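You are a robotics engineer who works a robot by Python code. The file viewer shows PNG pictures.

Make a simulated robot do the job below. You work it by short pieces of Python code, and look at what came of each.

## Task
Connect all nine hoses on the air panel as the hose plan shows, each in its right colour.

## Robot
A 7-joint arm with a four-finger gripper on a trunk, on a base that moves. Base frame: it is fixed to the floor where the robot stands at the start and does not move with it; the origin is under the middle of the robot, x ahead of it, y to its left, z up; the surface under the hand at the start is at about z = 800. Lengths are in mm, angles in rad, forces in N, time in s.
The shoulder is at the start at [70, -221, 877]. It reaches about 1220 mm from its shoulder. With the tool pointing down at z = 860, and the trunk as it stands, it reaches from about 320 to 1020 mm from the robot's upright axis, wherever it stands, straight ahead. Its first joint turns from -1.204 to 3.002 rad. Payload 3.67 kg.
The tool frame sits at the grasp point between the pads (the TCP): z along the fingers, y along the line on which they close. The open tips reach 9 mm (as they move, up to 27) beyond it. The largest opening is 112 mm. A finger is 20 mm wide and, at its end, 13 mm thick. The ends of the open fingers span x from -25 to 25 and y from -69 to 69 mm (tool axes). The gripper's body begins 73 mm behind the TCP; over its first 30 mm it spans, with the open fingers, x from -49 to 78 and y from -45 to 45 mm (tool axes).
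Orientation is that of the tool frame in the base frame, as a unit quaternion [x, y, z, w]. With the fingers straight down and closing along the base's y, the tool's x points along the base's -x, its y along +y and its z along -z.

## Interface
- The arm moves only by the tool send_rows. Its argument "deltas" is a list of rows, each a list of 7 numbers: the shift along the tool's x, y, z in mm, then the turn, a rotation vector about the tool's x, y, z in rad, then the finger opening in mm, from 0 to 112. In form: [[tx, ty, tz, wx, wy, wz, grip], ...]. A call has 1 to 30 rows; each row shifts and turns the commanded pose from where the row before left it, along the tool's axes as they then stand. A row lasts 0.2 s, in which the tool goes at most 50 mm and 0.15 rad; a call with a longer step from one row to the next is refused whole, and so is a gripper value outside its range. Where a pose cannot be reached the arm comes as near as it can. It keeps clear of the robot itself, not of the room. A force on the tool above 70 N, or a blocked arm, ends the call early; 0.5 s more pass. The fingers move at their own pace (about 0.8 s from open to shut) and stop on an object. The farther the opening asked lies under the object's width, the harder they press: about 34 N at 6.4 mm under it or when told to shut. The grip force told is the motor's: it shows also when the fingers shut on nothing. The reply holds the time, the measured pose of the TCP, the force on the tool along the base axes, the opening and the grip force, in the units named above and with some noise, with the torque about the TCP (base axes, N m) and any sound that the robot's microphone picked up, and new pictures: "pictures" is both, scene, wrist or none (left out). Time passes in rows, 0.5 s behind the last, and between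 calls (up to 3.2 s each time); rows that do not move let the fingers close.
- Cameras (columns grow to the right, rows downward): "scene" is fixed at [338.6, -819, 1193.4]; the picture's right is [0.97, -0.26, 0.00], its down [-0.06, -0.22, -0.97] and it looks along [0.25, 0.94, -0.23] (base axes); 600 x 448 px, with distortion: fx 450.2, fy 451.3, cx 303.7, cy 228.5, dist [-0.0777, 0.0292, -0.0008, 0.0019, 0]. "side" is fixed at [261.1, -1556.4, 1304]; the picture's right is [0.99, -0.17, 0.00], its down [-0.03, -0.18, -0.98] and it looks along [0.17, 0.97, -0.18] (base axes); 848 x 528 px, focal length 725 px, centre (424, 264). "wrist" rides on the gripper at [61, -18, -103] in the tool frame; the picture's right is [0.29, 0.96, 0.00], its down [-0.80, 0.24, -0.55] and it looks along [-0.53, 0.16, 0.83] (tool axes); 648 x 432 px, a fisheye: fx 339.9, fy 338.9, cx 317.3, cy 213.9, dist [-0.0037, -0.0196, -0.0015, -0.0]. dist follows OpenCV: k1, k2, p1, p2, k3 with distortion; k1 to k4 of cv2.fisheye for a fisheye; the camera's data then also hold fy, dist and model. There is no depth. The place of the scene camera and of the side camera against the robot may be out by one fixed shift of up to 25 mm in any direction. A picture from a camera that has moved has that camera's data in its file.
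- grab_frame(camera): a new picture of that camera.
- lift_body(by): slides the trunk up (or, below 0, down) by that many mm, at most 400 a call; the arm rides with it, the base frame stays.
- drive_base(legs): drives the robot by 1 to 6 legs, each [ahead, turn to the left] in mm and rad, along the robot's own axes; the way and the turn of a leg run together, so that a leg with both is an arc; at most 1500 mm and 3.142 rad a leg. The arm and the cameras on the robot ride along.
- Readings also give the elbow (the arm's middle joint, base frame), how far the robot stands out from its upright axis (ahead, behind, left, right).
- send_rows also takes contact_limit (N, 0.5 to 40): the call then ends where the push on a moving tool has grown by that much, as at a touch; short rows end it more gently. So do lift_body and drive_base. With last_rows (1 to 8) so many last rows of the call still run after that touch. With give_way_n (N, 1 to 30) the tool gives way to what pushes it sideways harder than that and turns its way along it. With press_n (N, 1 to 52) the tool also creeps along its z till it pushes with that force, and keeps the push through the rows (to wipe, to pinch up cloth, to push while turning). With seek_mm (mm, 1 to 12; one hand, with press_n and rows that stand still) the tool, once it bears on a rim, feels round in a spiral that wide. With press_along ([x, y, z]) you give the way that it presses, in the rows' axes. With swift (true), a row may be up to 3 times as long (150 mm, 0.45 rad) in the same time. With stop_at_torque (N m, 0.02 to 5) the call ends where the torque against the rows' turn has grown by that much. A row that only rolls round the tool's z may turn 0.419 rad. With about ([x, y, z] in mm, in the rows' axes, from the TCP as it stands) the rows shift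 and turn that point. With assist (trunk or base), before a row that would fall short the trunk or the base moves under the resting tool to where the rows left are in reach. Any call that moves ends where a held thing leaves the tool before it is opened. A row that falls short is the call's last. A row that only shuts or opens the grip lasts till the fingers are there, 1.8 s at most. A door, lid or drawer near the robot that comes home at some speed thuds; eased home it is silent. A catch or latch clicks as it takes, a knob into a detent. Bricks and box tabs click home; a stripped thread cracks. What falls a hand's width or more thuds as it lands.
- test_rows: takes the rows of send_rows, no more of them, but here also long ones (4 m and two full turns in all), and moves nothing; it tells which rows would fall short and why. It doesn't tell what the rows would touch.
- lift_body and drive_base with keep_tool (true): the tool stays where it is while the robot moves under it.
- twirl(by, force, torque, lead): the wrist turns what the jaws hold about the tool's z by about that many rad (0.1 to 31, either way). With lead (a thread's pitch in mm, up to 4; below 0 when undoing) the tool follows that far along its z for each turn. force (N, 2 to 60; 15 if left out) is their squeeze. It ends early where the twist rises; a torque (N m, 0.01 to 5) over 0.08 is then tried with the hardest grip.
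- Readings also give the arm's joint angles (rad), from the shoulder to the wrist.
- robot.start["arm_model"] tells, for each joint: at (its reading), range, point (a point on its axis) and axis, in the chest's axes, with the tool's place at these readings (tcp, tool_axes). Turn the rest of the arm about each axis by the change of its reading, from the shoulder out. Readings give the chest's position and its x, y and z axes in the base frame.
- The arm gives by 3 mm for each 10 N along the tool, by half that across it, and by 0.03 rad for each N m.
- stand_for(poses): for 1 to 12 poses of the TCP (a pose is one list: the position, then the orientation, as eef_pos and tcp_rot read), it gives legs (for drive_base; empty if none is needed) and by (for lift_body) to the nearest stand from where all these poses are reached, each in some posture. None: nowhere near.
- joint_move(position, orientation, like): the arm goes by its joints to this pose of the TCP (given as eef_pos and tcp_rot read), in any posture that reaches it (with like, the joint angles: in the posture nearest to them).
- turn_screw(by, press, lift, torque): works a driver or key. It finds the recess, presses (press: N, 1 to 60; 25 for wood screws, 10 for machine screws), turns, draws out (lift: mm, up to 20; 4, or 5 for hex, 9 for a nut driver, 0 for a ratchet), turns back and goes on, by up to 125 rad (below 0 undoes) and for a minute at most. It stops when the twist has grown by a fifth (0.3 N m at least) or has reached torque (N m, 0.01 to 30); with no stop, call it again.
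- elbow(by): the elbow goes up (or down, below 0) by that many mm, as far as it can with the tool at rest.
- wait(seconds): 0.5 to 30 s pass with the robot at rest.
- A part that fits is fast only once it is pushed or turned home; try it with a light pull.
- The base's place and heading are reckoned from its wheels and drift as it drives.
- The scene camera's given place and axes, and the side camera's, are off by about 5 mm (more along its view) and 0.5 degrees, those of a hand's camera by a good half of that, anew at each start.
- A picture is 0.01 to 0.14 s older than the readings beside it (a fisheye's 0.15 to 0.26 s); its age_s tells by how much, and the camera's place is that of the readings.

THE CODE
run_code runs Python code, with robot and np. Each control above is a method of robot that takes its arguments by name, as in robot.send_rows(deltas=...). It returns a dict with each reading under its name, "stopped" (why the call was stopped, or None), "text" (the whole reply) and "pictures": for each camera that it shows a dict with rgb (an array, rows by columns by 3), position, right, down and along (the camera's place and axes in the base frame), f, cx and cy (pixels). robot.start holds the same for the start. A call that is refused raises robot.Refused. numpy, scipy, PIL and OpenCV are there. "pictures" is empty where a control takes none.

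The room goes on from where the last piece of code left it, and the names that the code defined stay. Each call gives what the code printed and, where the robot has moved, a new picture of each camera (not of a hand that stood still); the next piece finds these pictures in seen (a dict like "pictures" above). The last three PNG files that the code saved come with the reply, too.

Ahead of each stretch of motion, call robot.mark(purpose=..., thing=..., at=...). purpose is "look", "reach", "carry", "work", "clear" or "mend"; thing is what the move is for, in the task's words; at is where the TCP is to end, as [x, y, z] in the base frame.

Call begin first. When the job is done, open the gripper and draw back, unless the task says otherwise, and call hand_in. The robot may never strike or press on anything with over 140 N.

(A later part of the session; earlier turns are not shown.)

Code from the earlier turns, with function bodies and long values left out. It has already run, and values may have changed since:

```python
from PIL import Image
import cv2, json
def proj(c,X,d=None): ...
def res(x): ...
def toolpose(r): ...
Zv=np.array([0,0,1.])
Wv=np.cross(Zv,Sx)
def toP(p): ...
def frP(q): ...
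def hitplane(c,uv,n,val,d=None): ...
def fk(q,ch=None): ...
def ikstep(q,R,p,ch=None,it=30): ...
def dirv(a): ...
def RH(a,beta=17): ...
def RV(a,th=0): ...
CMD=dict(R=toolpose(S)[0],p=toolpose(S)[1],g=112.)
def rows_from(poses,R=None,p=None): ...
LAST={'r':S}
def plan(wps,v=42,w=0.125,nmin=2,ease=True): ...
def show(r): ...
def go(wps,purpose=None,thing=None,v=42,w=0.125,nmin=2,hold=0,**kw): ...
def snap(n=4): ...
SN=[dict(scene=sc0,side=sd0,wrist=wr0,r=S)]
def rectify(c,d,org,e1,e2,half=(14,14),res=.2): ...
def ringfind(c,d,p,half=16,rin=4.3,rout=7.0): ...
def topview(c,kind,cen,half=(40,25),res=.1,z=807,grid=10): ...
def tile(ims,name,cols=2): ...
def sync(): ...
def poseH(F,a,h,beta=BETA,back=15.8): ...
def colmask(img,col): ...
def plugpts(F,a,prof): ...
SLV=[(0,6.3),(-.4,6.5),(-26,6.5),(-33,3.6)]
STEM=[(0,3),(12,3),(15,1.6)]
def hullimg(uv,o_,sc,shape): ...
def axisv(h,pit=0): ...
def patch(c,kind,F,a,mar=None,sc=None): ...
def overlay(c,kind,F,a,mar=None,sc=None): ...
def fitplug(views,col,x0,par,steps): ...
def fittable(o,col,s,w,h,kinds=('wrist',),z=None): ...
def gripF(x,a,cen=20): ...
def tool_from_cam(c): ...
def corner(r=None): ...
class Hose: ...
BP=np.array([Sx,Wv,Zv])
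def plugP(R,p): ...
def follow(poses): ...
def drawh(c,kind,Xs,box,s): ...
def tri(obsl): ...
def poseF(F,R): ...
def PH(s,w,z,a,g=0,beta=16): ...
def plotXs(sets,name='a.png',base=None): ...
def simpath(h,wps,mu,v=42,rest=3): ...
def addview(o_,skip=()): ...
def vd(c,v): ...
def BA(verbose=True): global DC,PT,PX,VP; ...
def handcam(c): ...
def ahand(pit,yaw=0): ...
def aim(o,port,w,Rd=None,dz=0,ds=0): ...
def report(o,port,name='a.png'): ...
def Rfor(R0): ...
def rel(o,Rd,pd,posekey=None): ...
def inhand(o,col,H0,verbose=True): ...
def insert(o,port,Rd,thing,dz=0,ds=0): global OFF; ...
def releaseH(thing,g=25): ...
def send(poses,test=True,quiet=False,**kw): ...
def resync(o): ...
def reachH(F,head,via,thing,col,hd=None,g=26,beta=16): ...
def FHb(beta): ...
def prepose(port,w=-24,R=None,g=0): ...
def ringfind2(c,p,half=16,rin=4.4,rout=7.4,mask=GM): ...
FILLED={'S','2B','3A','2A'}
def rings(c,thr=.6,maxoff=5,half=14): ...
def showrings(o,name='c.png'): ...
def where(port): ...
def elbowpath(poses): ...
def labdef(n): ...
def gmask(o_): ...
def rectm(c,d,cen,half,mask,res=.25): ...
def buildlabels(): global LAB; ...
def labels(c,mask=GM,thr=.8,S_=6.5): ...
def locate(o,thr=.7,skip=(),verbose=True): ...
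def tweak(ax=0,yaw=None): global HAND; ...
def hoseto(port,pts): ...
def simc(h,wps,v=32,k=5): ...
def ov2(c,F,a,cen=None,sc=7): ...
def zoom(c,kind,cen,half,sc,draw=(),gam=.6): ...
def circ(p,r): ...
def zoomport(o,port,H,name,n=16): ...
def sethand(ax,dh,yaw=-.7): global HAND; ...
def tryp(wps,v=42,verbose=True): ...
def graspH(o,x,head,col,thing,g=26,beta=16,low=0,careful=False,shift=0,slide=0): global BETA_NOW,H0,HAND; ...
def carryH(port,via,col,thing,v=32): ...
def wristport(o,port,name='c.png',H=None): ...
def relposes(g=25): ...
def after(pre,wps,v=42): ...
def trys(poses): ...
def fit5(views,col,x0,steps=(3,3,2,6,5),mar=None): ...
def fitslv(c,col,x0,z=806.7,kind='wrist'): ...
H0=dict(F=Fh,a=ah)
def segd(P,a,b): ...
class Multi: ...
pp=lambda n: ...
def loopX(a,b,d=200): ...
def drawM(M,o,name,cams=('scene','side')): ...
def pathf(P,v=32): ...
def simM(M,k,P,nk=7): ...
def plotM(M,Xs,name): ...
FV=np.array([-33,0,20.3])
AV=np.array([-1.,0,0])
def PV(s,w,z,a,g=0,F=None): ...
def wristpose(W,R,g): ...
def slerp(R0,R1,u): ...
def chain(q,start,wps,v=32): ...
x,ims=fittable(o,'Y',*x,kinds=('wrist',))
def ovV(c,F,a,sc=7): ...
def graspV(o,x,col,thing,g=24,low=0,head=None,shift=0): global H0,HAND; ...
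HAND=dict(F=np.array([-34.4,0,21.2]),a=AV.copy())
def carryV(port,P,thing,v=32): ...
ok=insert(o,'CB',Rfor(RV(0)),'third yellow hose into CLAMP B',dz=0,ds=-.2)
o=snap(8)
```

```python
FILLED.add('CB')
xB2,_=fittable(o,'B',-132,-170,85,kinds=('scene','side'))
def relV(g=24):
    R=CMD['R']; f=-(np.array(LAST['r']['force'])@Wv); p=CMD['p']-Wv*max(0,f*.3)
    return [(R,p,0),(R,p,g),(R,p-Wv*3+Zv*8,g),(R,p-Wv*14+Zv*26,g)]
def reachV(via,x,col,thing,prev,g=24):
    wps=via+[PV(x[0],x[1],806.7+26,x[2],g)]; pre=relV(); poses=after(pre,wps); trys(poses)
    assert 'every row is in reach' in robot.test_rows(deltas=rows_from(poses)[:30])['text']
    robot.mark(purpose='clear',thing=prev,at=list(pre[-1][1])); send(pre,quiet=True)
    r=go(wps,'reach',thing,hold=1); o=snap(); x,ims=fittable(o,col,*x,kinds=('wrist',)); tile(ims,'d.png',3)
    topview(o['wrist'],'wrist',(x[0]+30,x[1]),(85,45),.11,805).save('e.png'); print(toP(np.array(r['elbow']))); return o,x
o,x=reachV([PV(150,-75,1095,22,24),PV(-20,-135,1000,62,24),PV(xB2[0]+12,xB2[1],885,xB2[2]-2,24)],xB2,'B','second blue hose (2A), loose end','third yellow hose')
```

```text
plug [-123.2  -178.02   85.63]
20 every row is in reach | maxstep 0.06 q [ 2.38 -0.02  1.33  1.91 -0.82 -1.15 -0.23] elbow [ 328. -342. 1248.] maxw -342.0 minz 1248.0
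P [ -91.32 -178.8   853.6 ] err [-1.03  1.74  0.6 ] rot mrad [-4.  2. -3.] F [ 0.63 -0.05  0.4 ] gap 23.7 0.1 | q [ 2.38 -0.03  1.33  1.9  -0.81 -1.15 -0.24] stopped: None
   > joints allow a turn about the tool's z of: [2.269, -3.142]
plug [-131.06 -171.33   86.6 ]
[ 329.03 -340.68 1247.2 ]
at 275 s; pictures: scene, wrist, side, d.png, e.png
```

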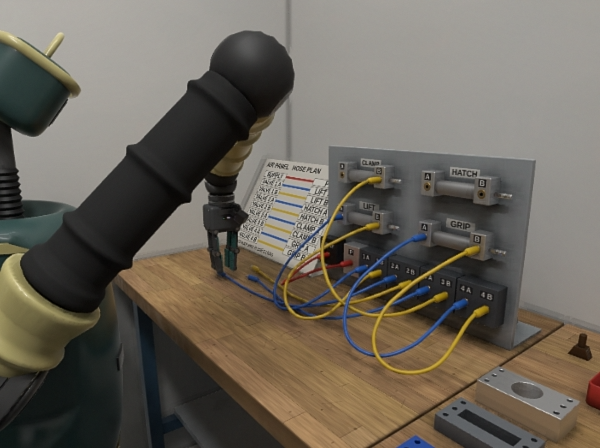

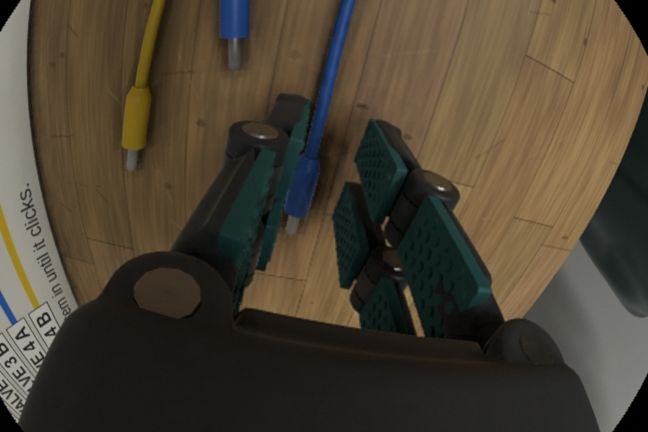

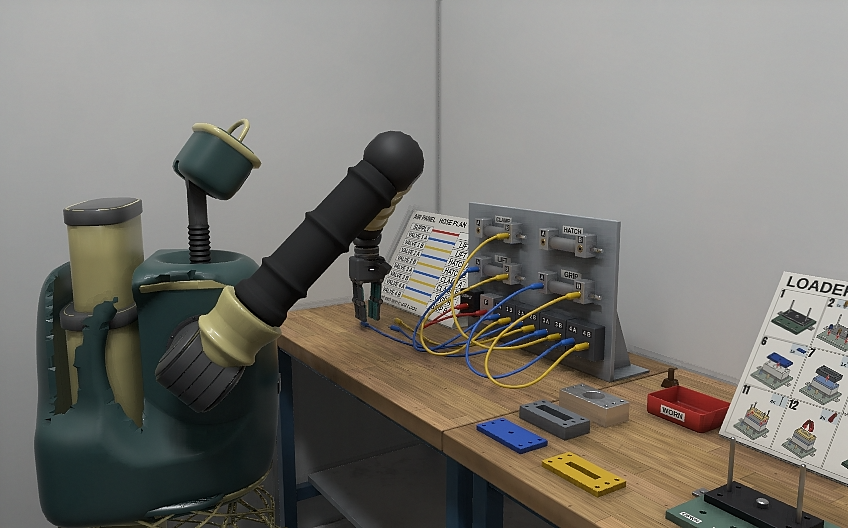

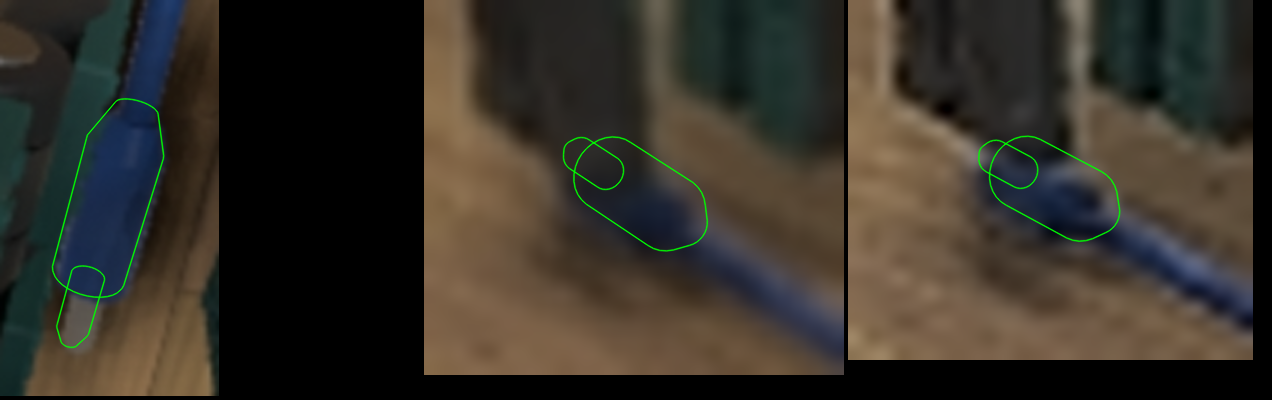

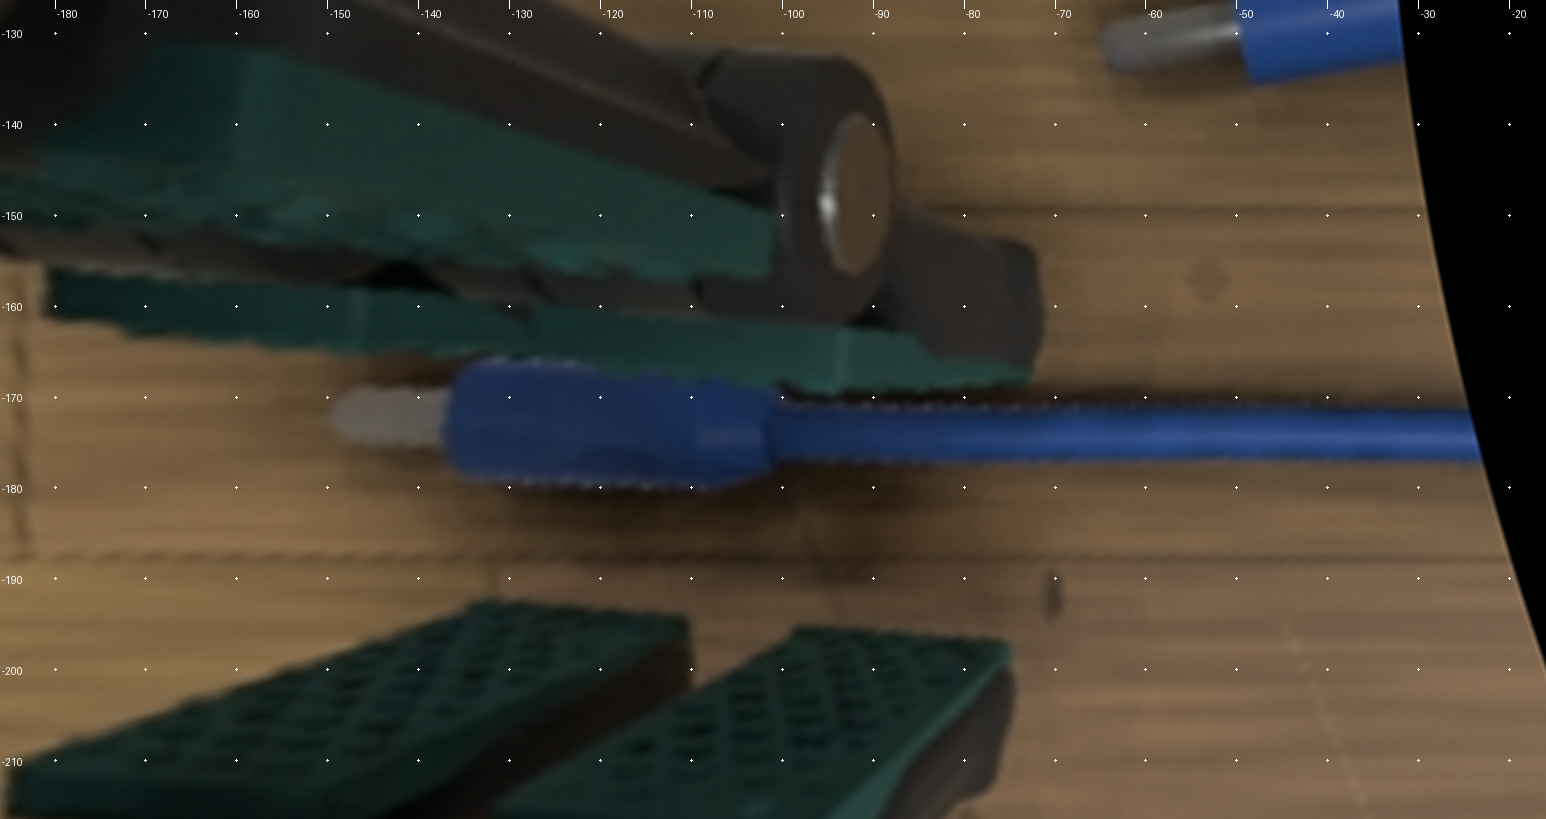

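```python
o=graspV(o,x,'B','second blue hose (2A), loose end',low=.7,head=88)
```

```text
plug [-130.99 -171.36   86.66]
delta [ -4.92   4.68 -27.15]
P [ -96.85 -175.69  827.5 ] err [-1.64  0.16  1.65] rot mrad [-1.  3.  0.] F [-0.62 -0.17  3.3 ] gap 23.7 0.0 | q [ 2.35 -0.05  1.32  1.91 -0.85 -1.12 -0.26] stopped: None
   > joints allow a turn about the tool's z of: [2.269, -2.967]
P [ -96.72 -175.64  827.  ] err [-1.51  0.22  1.15] rot mrad [-2.  4.  0.] F [0.05 0.63 2.7 ] gap 13.0 33.7 | q [ 2.35 -0.05  1.32  1.91 -0.85 -1.12 -0.26] stopped: None
   > mean force: [0.05, 0.09, 2.28]
   > joints allow a turn about the tool's z of: [2.269, -2.967]
cam z 826.7676752943646
at 277 s; pictures: scene, wrist, side, c.png
```

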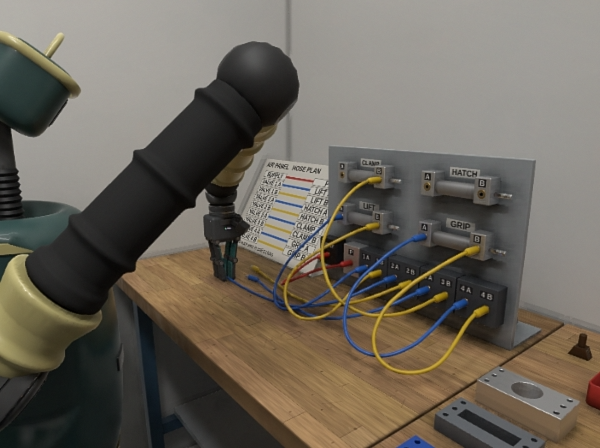

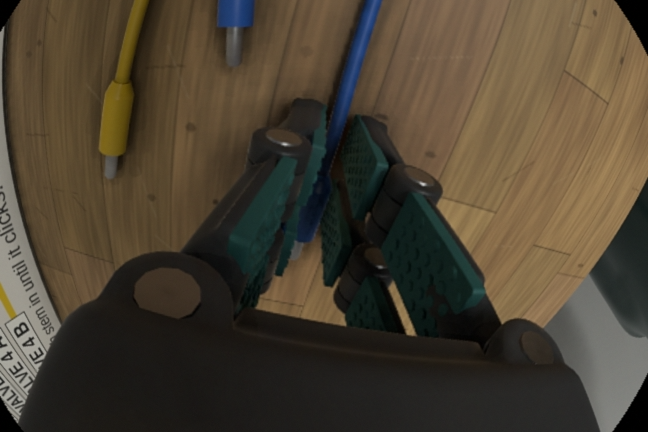

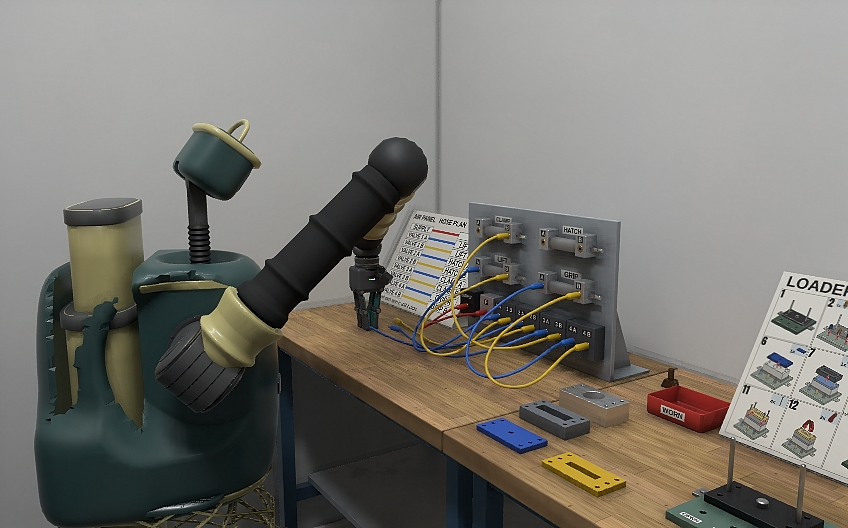

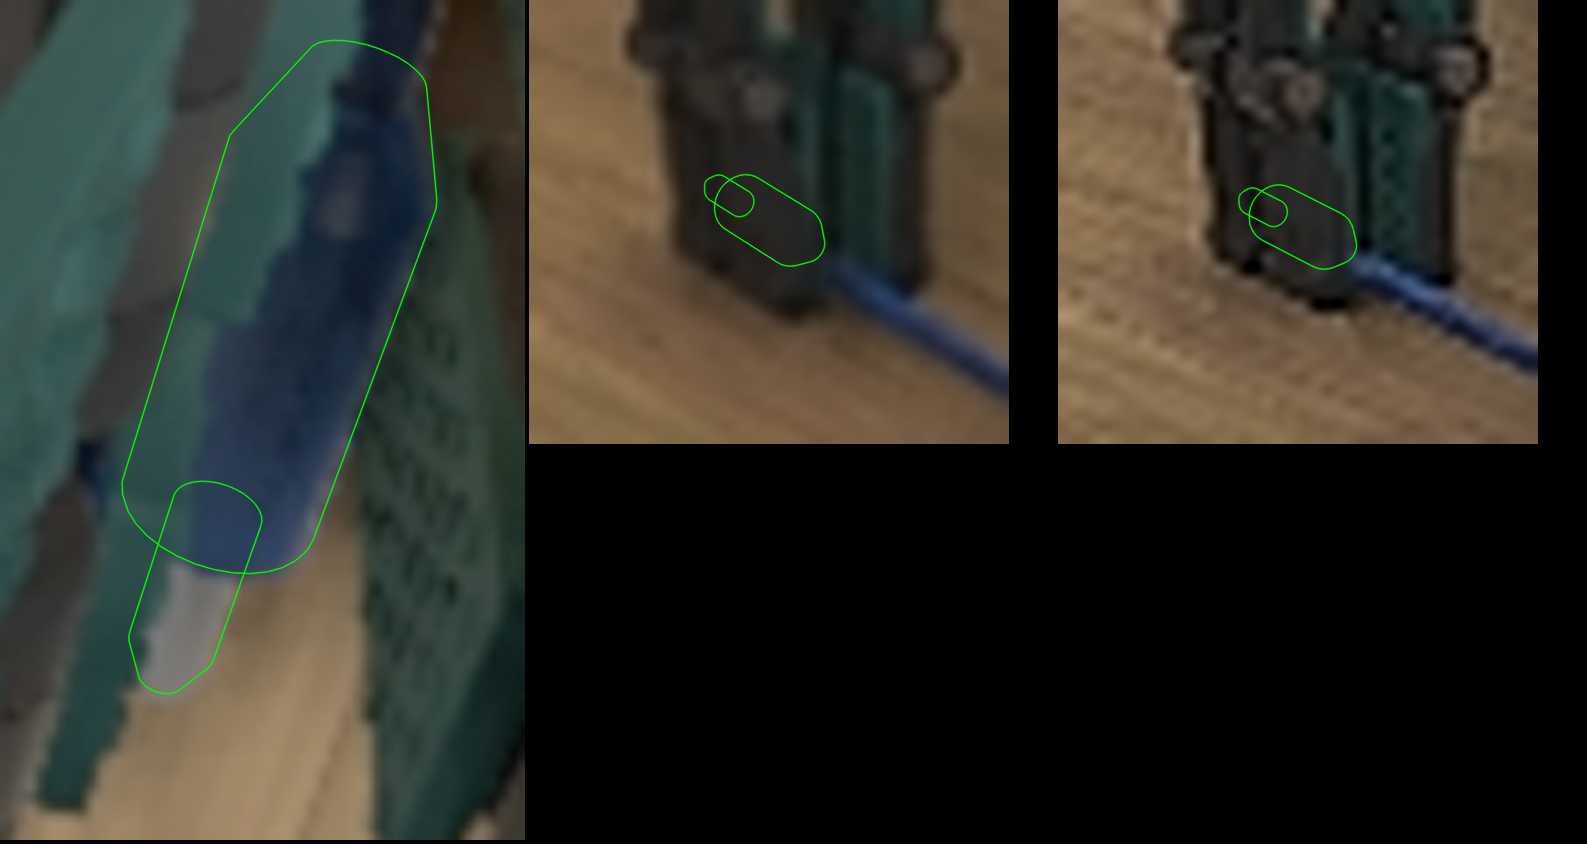

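```python
HAND=dict(F=np.array([-33.4,0,20.4]),a=AV.copy()); OFF=np.zeros(3)
o=carryV('HA',[[-127,-180,820,88],[-100,-224,824,91],[-20,-302,830,93],[110,-338,868,80],[250,-292,980,45],[352,-130,1068,9]],'second blue hose (2A), loose end to HATCH A')
```

```text
27 every row is in reach | maxstep 0.08 q [ 2.56  0.43  0.94  1.49 -0.71 -1.6   0.36] elbow [ 517. -511. 1271.] maxw -334.0 minz 1233.0
P [ 371.4   -56.06 1087.8 ] err [ 2.01 -0.93 -1.96] rot mrad [-3.  5. -2.] F [-0.19  0.84  0.3 ] gap 13.0 34.1 | q [ 2.54  0.45  0.98  1.49 -0.73 -1.62  0.39] stopped: None
   > joints allow a turn about the tool's z of: [3.316, -3.665]
locate rings ['CA', 'HB'] labels ['CA', 'HB', 'GB', '4A'] off [-0.31 -1.41 -1.37] [-0.12 -0.61  1.16] cost 3.6
plug-port [  1.99 -24.92  -3.54] axis deg [ 0.04 -0.03]
at 283 s; pictures: scene, wrist, side, a.png, d.png
```

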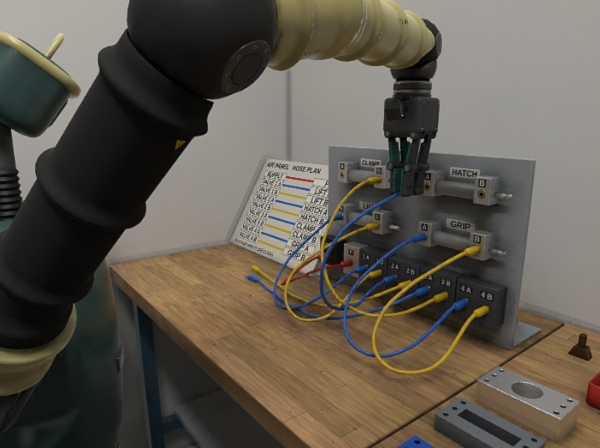

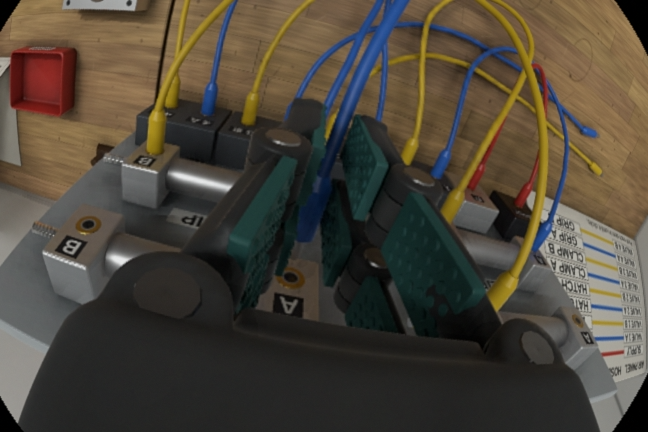

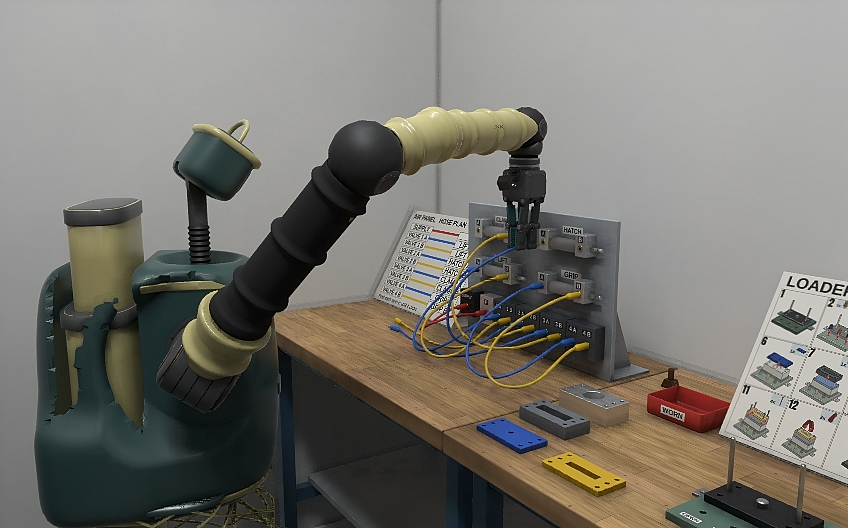

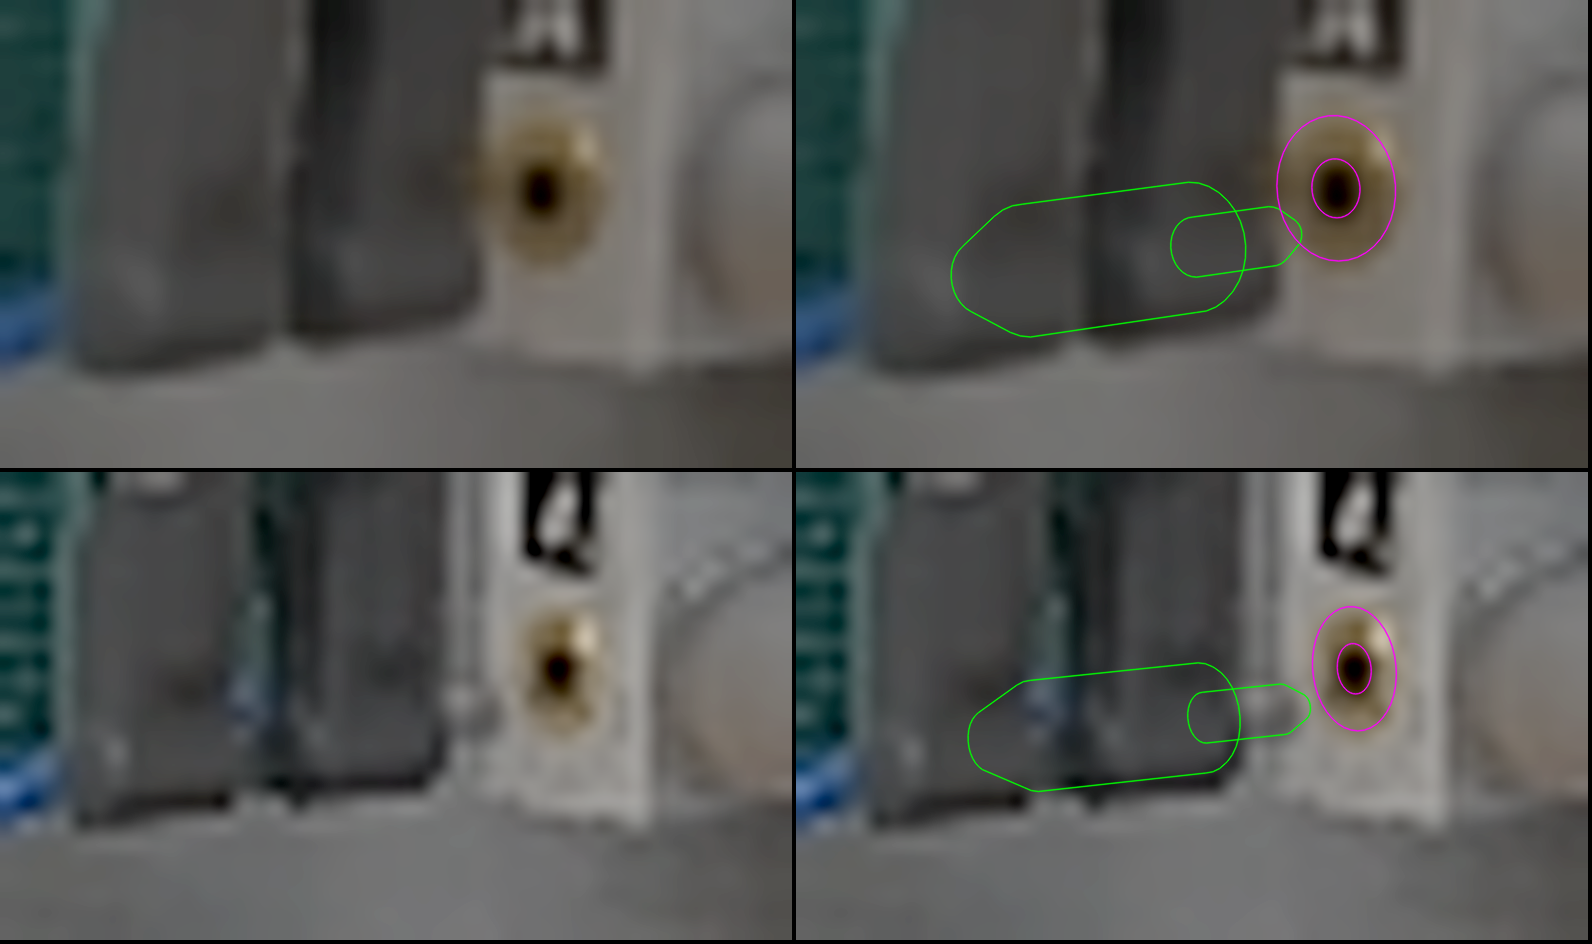

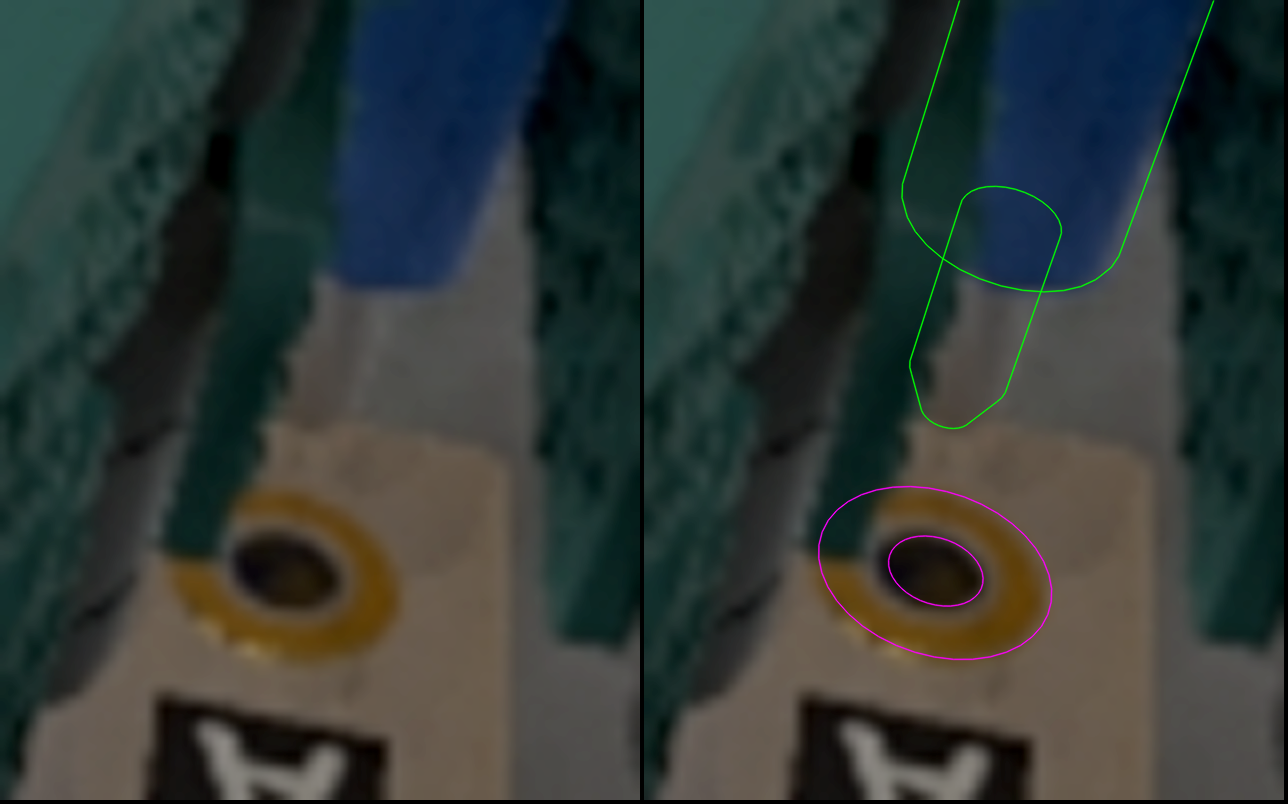

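```python
resync(o); ok=insert(o,'HA',Rfor(RV(0)),'second blue hose into HATCH A',dz=-.4,ds=.2); print(ok)
o=snap(8)
topview(o['scene'],'scene',(0,-170),(330,170),.45,804,50).save('a.png')
tile([topview(SN[-4]['wrist'],'wrist',(-65,-105),(75,45),.16,806),topview(SN[-3]['wrist'],'wrist',(-65,-105),(75,45),.16,806)],'b.png',2)
```

```text
P [ 370.09  -39.43 1090.8 ] err [ 0.5  -1.3   1.44] rot mrad [-4. -1. -4.] F [ 1.25 -2.7  -2.2 ] gap 13.0 33.3 | q [ 2.52  0.42  0.97  1.44 -0.73 -1.62  0.37] stopped: None
   > joints allow a turn about the tool's z of: [3.316, -3.665]
  at [ 0.02 -9.26  0.46]
P [ 369.62  -31.3  1091.8 ] err [ 0.32 -2.02 -0.15] rot mrad [-10.   0.  -4.] F [ 1.05 -6.74 -0.5 ] gap 13.0 34.4 | q [ 2.52  0.4   0.97  1.41 -0.72 -1.63  0.36] stopped: stopped in row 6: the force on the tool changed by as much as was asked; the commanded pose now lies on the row's line, as far along as the tool got
   > joints allow a turn about the tool's z of: [3.316, -3.491]
   > heard: snap
   > stopped in row 6: the force on the tool changed by as much as was asked; the commanded pose now lies on the row's line, as far along as the tool got
  at [0.08 0.26 0.32]
True
at 287 s; pictures: scene, wrist, side, a.png, b.png
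```

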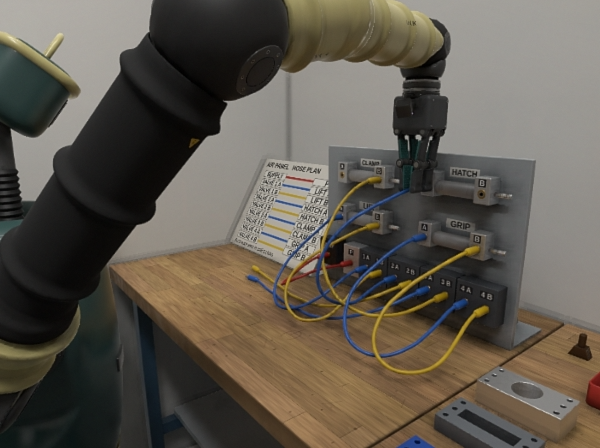

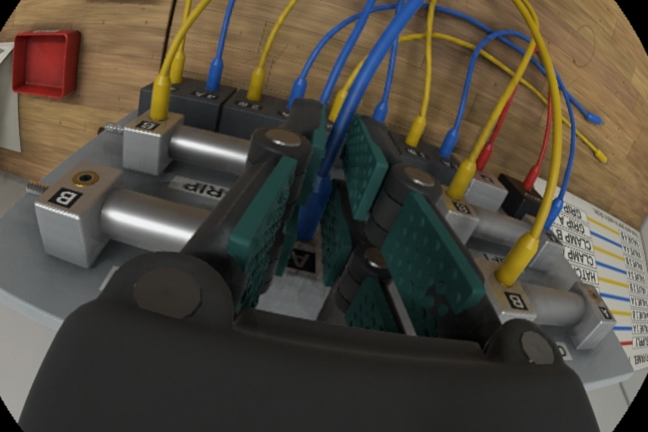

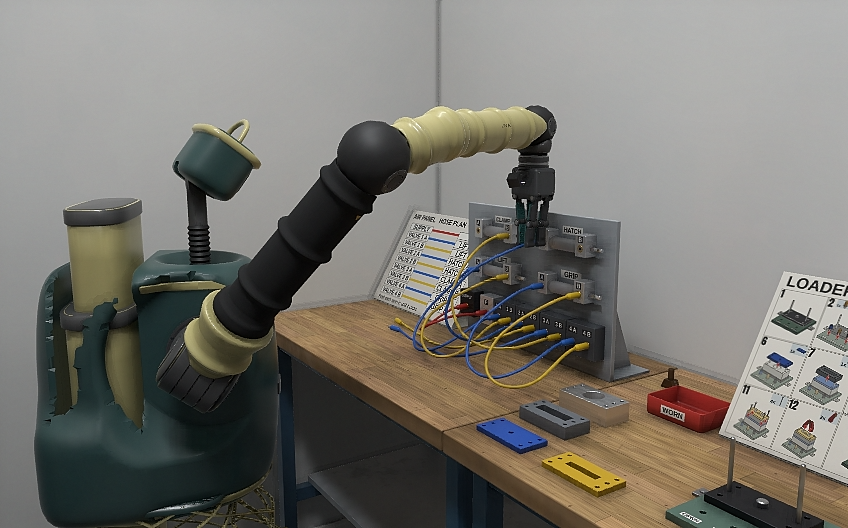

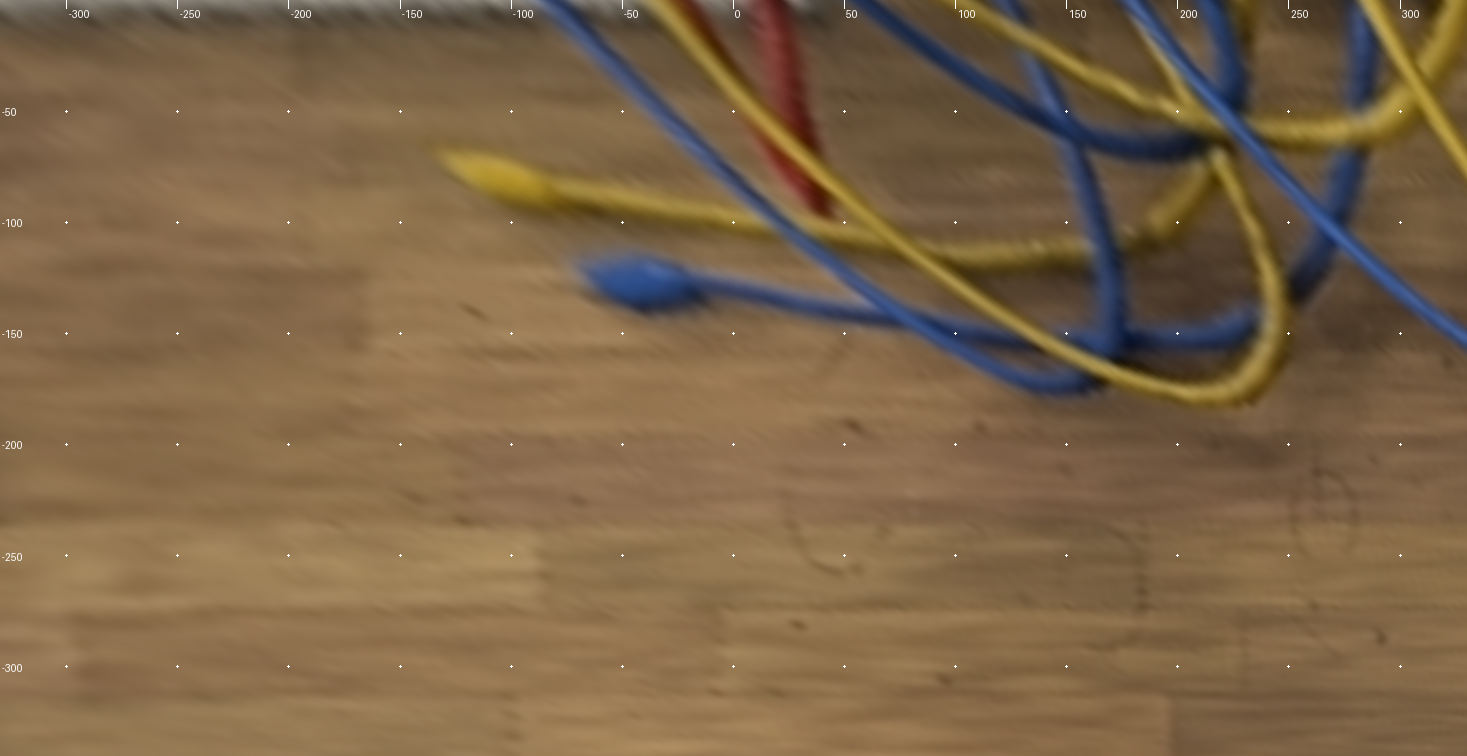

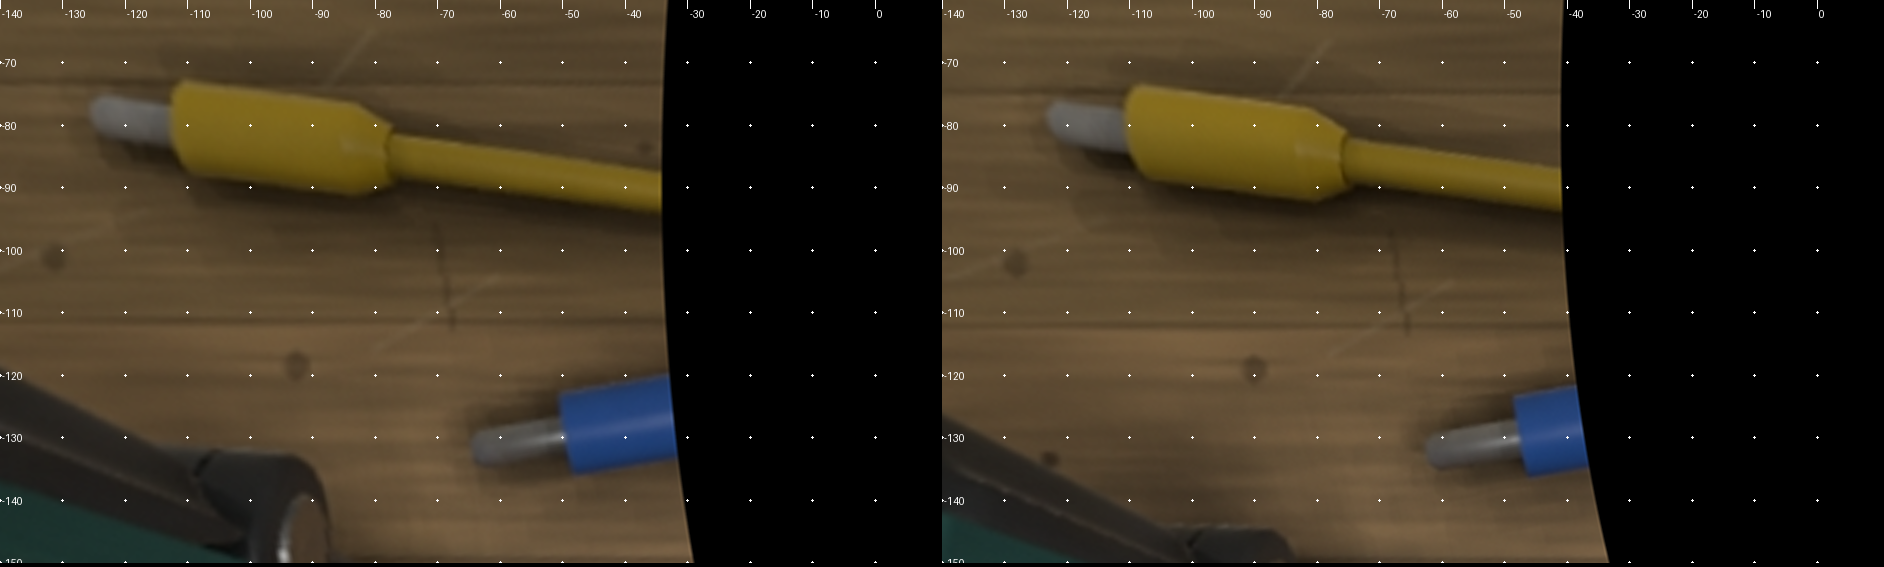

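```python
FILLED.add('HA')
o,x=reachV([PV(170,-75,1105,30,26),PV(-12,-120,1040,72,28),PV(-46,-128,890,92,28)],[-48.5,-129,94],'B','first blue hose (3A), loose end','second blue hose',g=28)
x,im=fitslv(o['wrist'],'B',x); im.save('d.png')
```

```text
22 every row is in reach | maxstep 0.08 q [ 2.25  0.1   1.34  1.88 -0.94 -1.27 -0.44] elbow [ 405. -324. 1198.] maxw -324.0 minz 1198.0
P [ -15.73 -127.52  851.8 ] err [-0.15 -0.82 -1.2 ] rot mrad [ 2. -3. -2.] F [-0.12  1.25 -0.4 ] gap 26.9 0.0 | q [ 2.25  0.1   1.34  1.88 -0.95 -1.27 -0.44] stopped: None
   > joints allow a turn about the tool's z of: [3.316, -2.793]
plug [ -47.53 -127.72   91.79]
[ 407.96 -321.77 1195.4 ]
sleeve [ -47.51 -128.96   96.94]
at 293 s; pictures: scene, wrist, side, e.png, d.png
```

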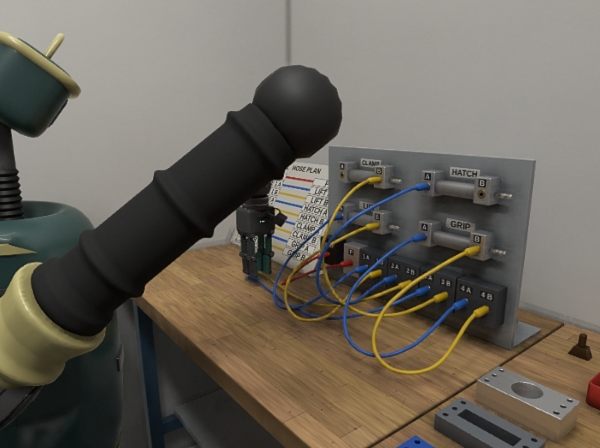

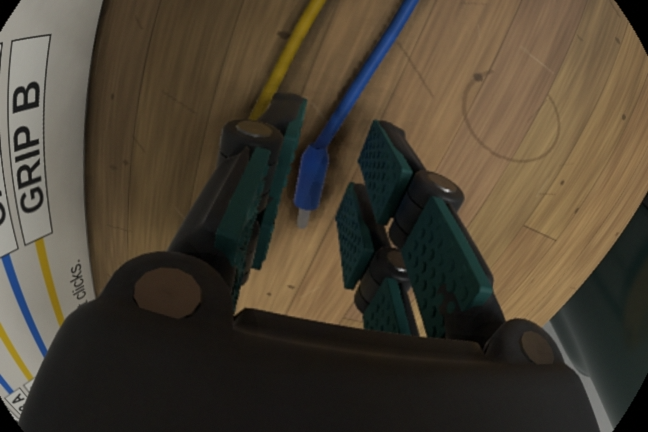

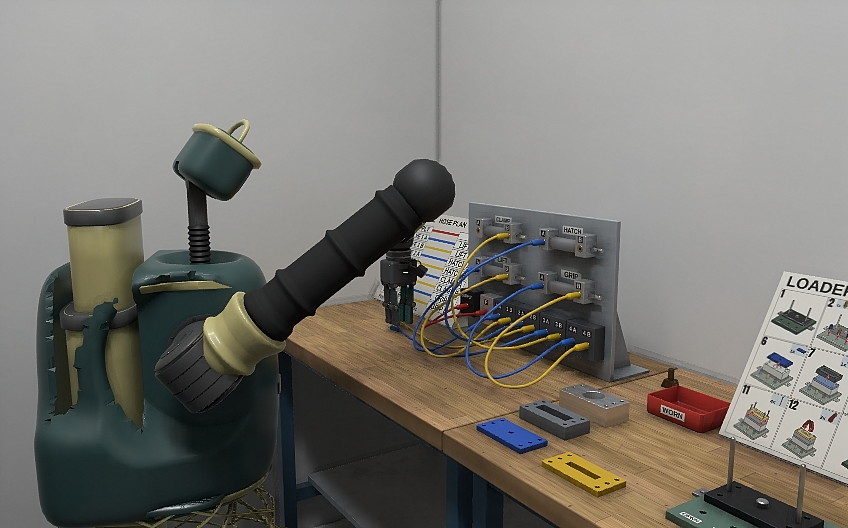

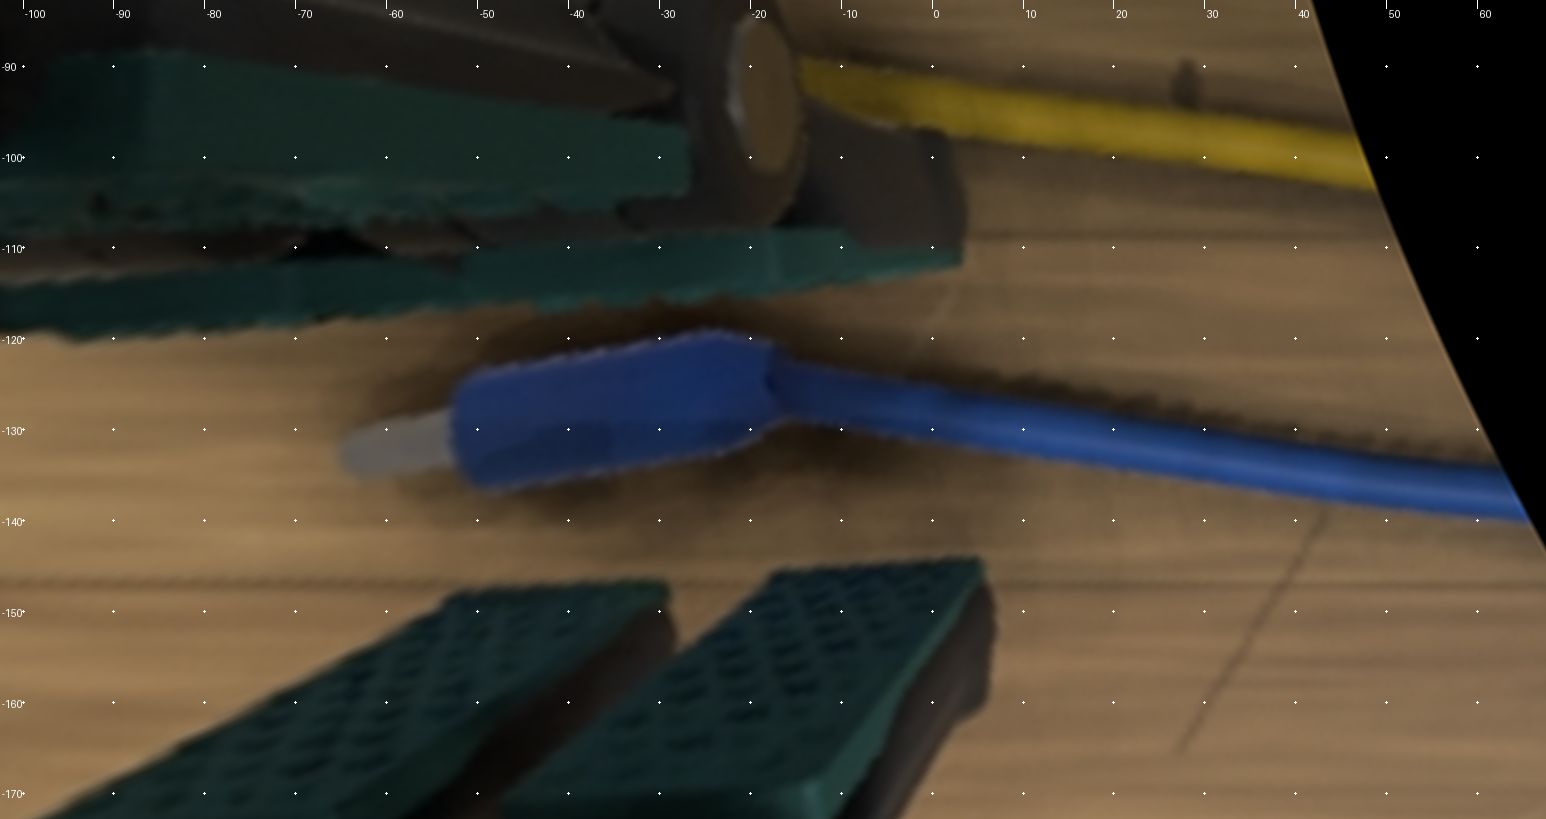

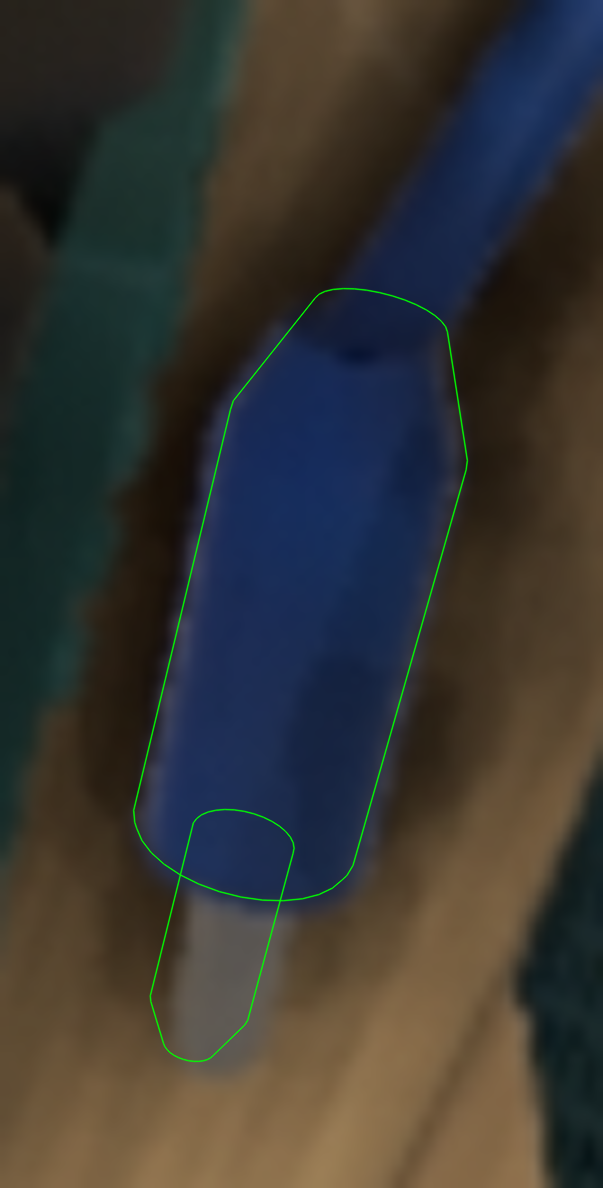

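```python
_ft=fittable
fittable=lambda o_,col,s_,w_,h_,z=None:(np.array([s_-(806.7-z)*.5,w_,h_]),None)
try: o=graspV(o,[-48.2,-129.8,99.5],'B','first blue hose (3A), loose end',g=22,low=.3,head=94,shift=1.5)
finally: fittable=_ft
```

```text
delta [  0.44  -1.05 -25.63]
P [ -14.17 -128.18  828.4 ] err [ 0.97 -0.43  1.03] rot mrad [ 4.  1. -5.] F [-0.43 -0.25  1.7 ] gap 21.5 0.0 | q [ 2.23  0.09  1.31  1.89 -0.97 -1.23 -0.43] stopped: None
   > joints allow a turn about the tool's z of: [3.316, -2.793]
P [ -16.43 -127.11  827.7 ] err [-1.29  0.64  0.33] rot mrad [-3.  1. -8.] F [-1.68 -0.37  3.  ] gap 12.8 32.8 | q [ 2.23  0.09  1.31  1.89 -0.96 -1.23 -0.43] stopped: None
   > mean force: [-0.21, 0.36, 2.66]
   > joints allow a turn about the tool's z of: [3.316, -2.793]
cam z 826.9109825620152
at 295 s; pictures: scene, wrist, side, c.png
```

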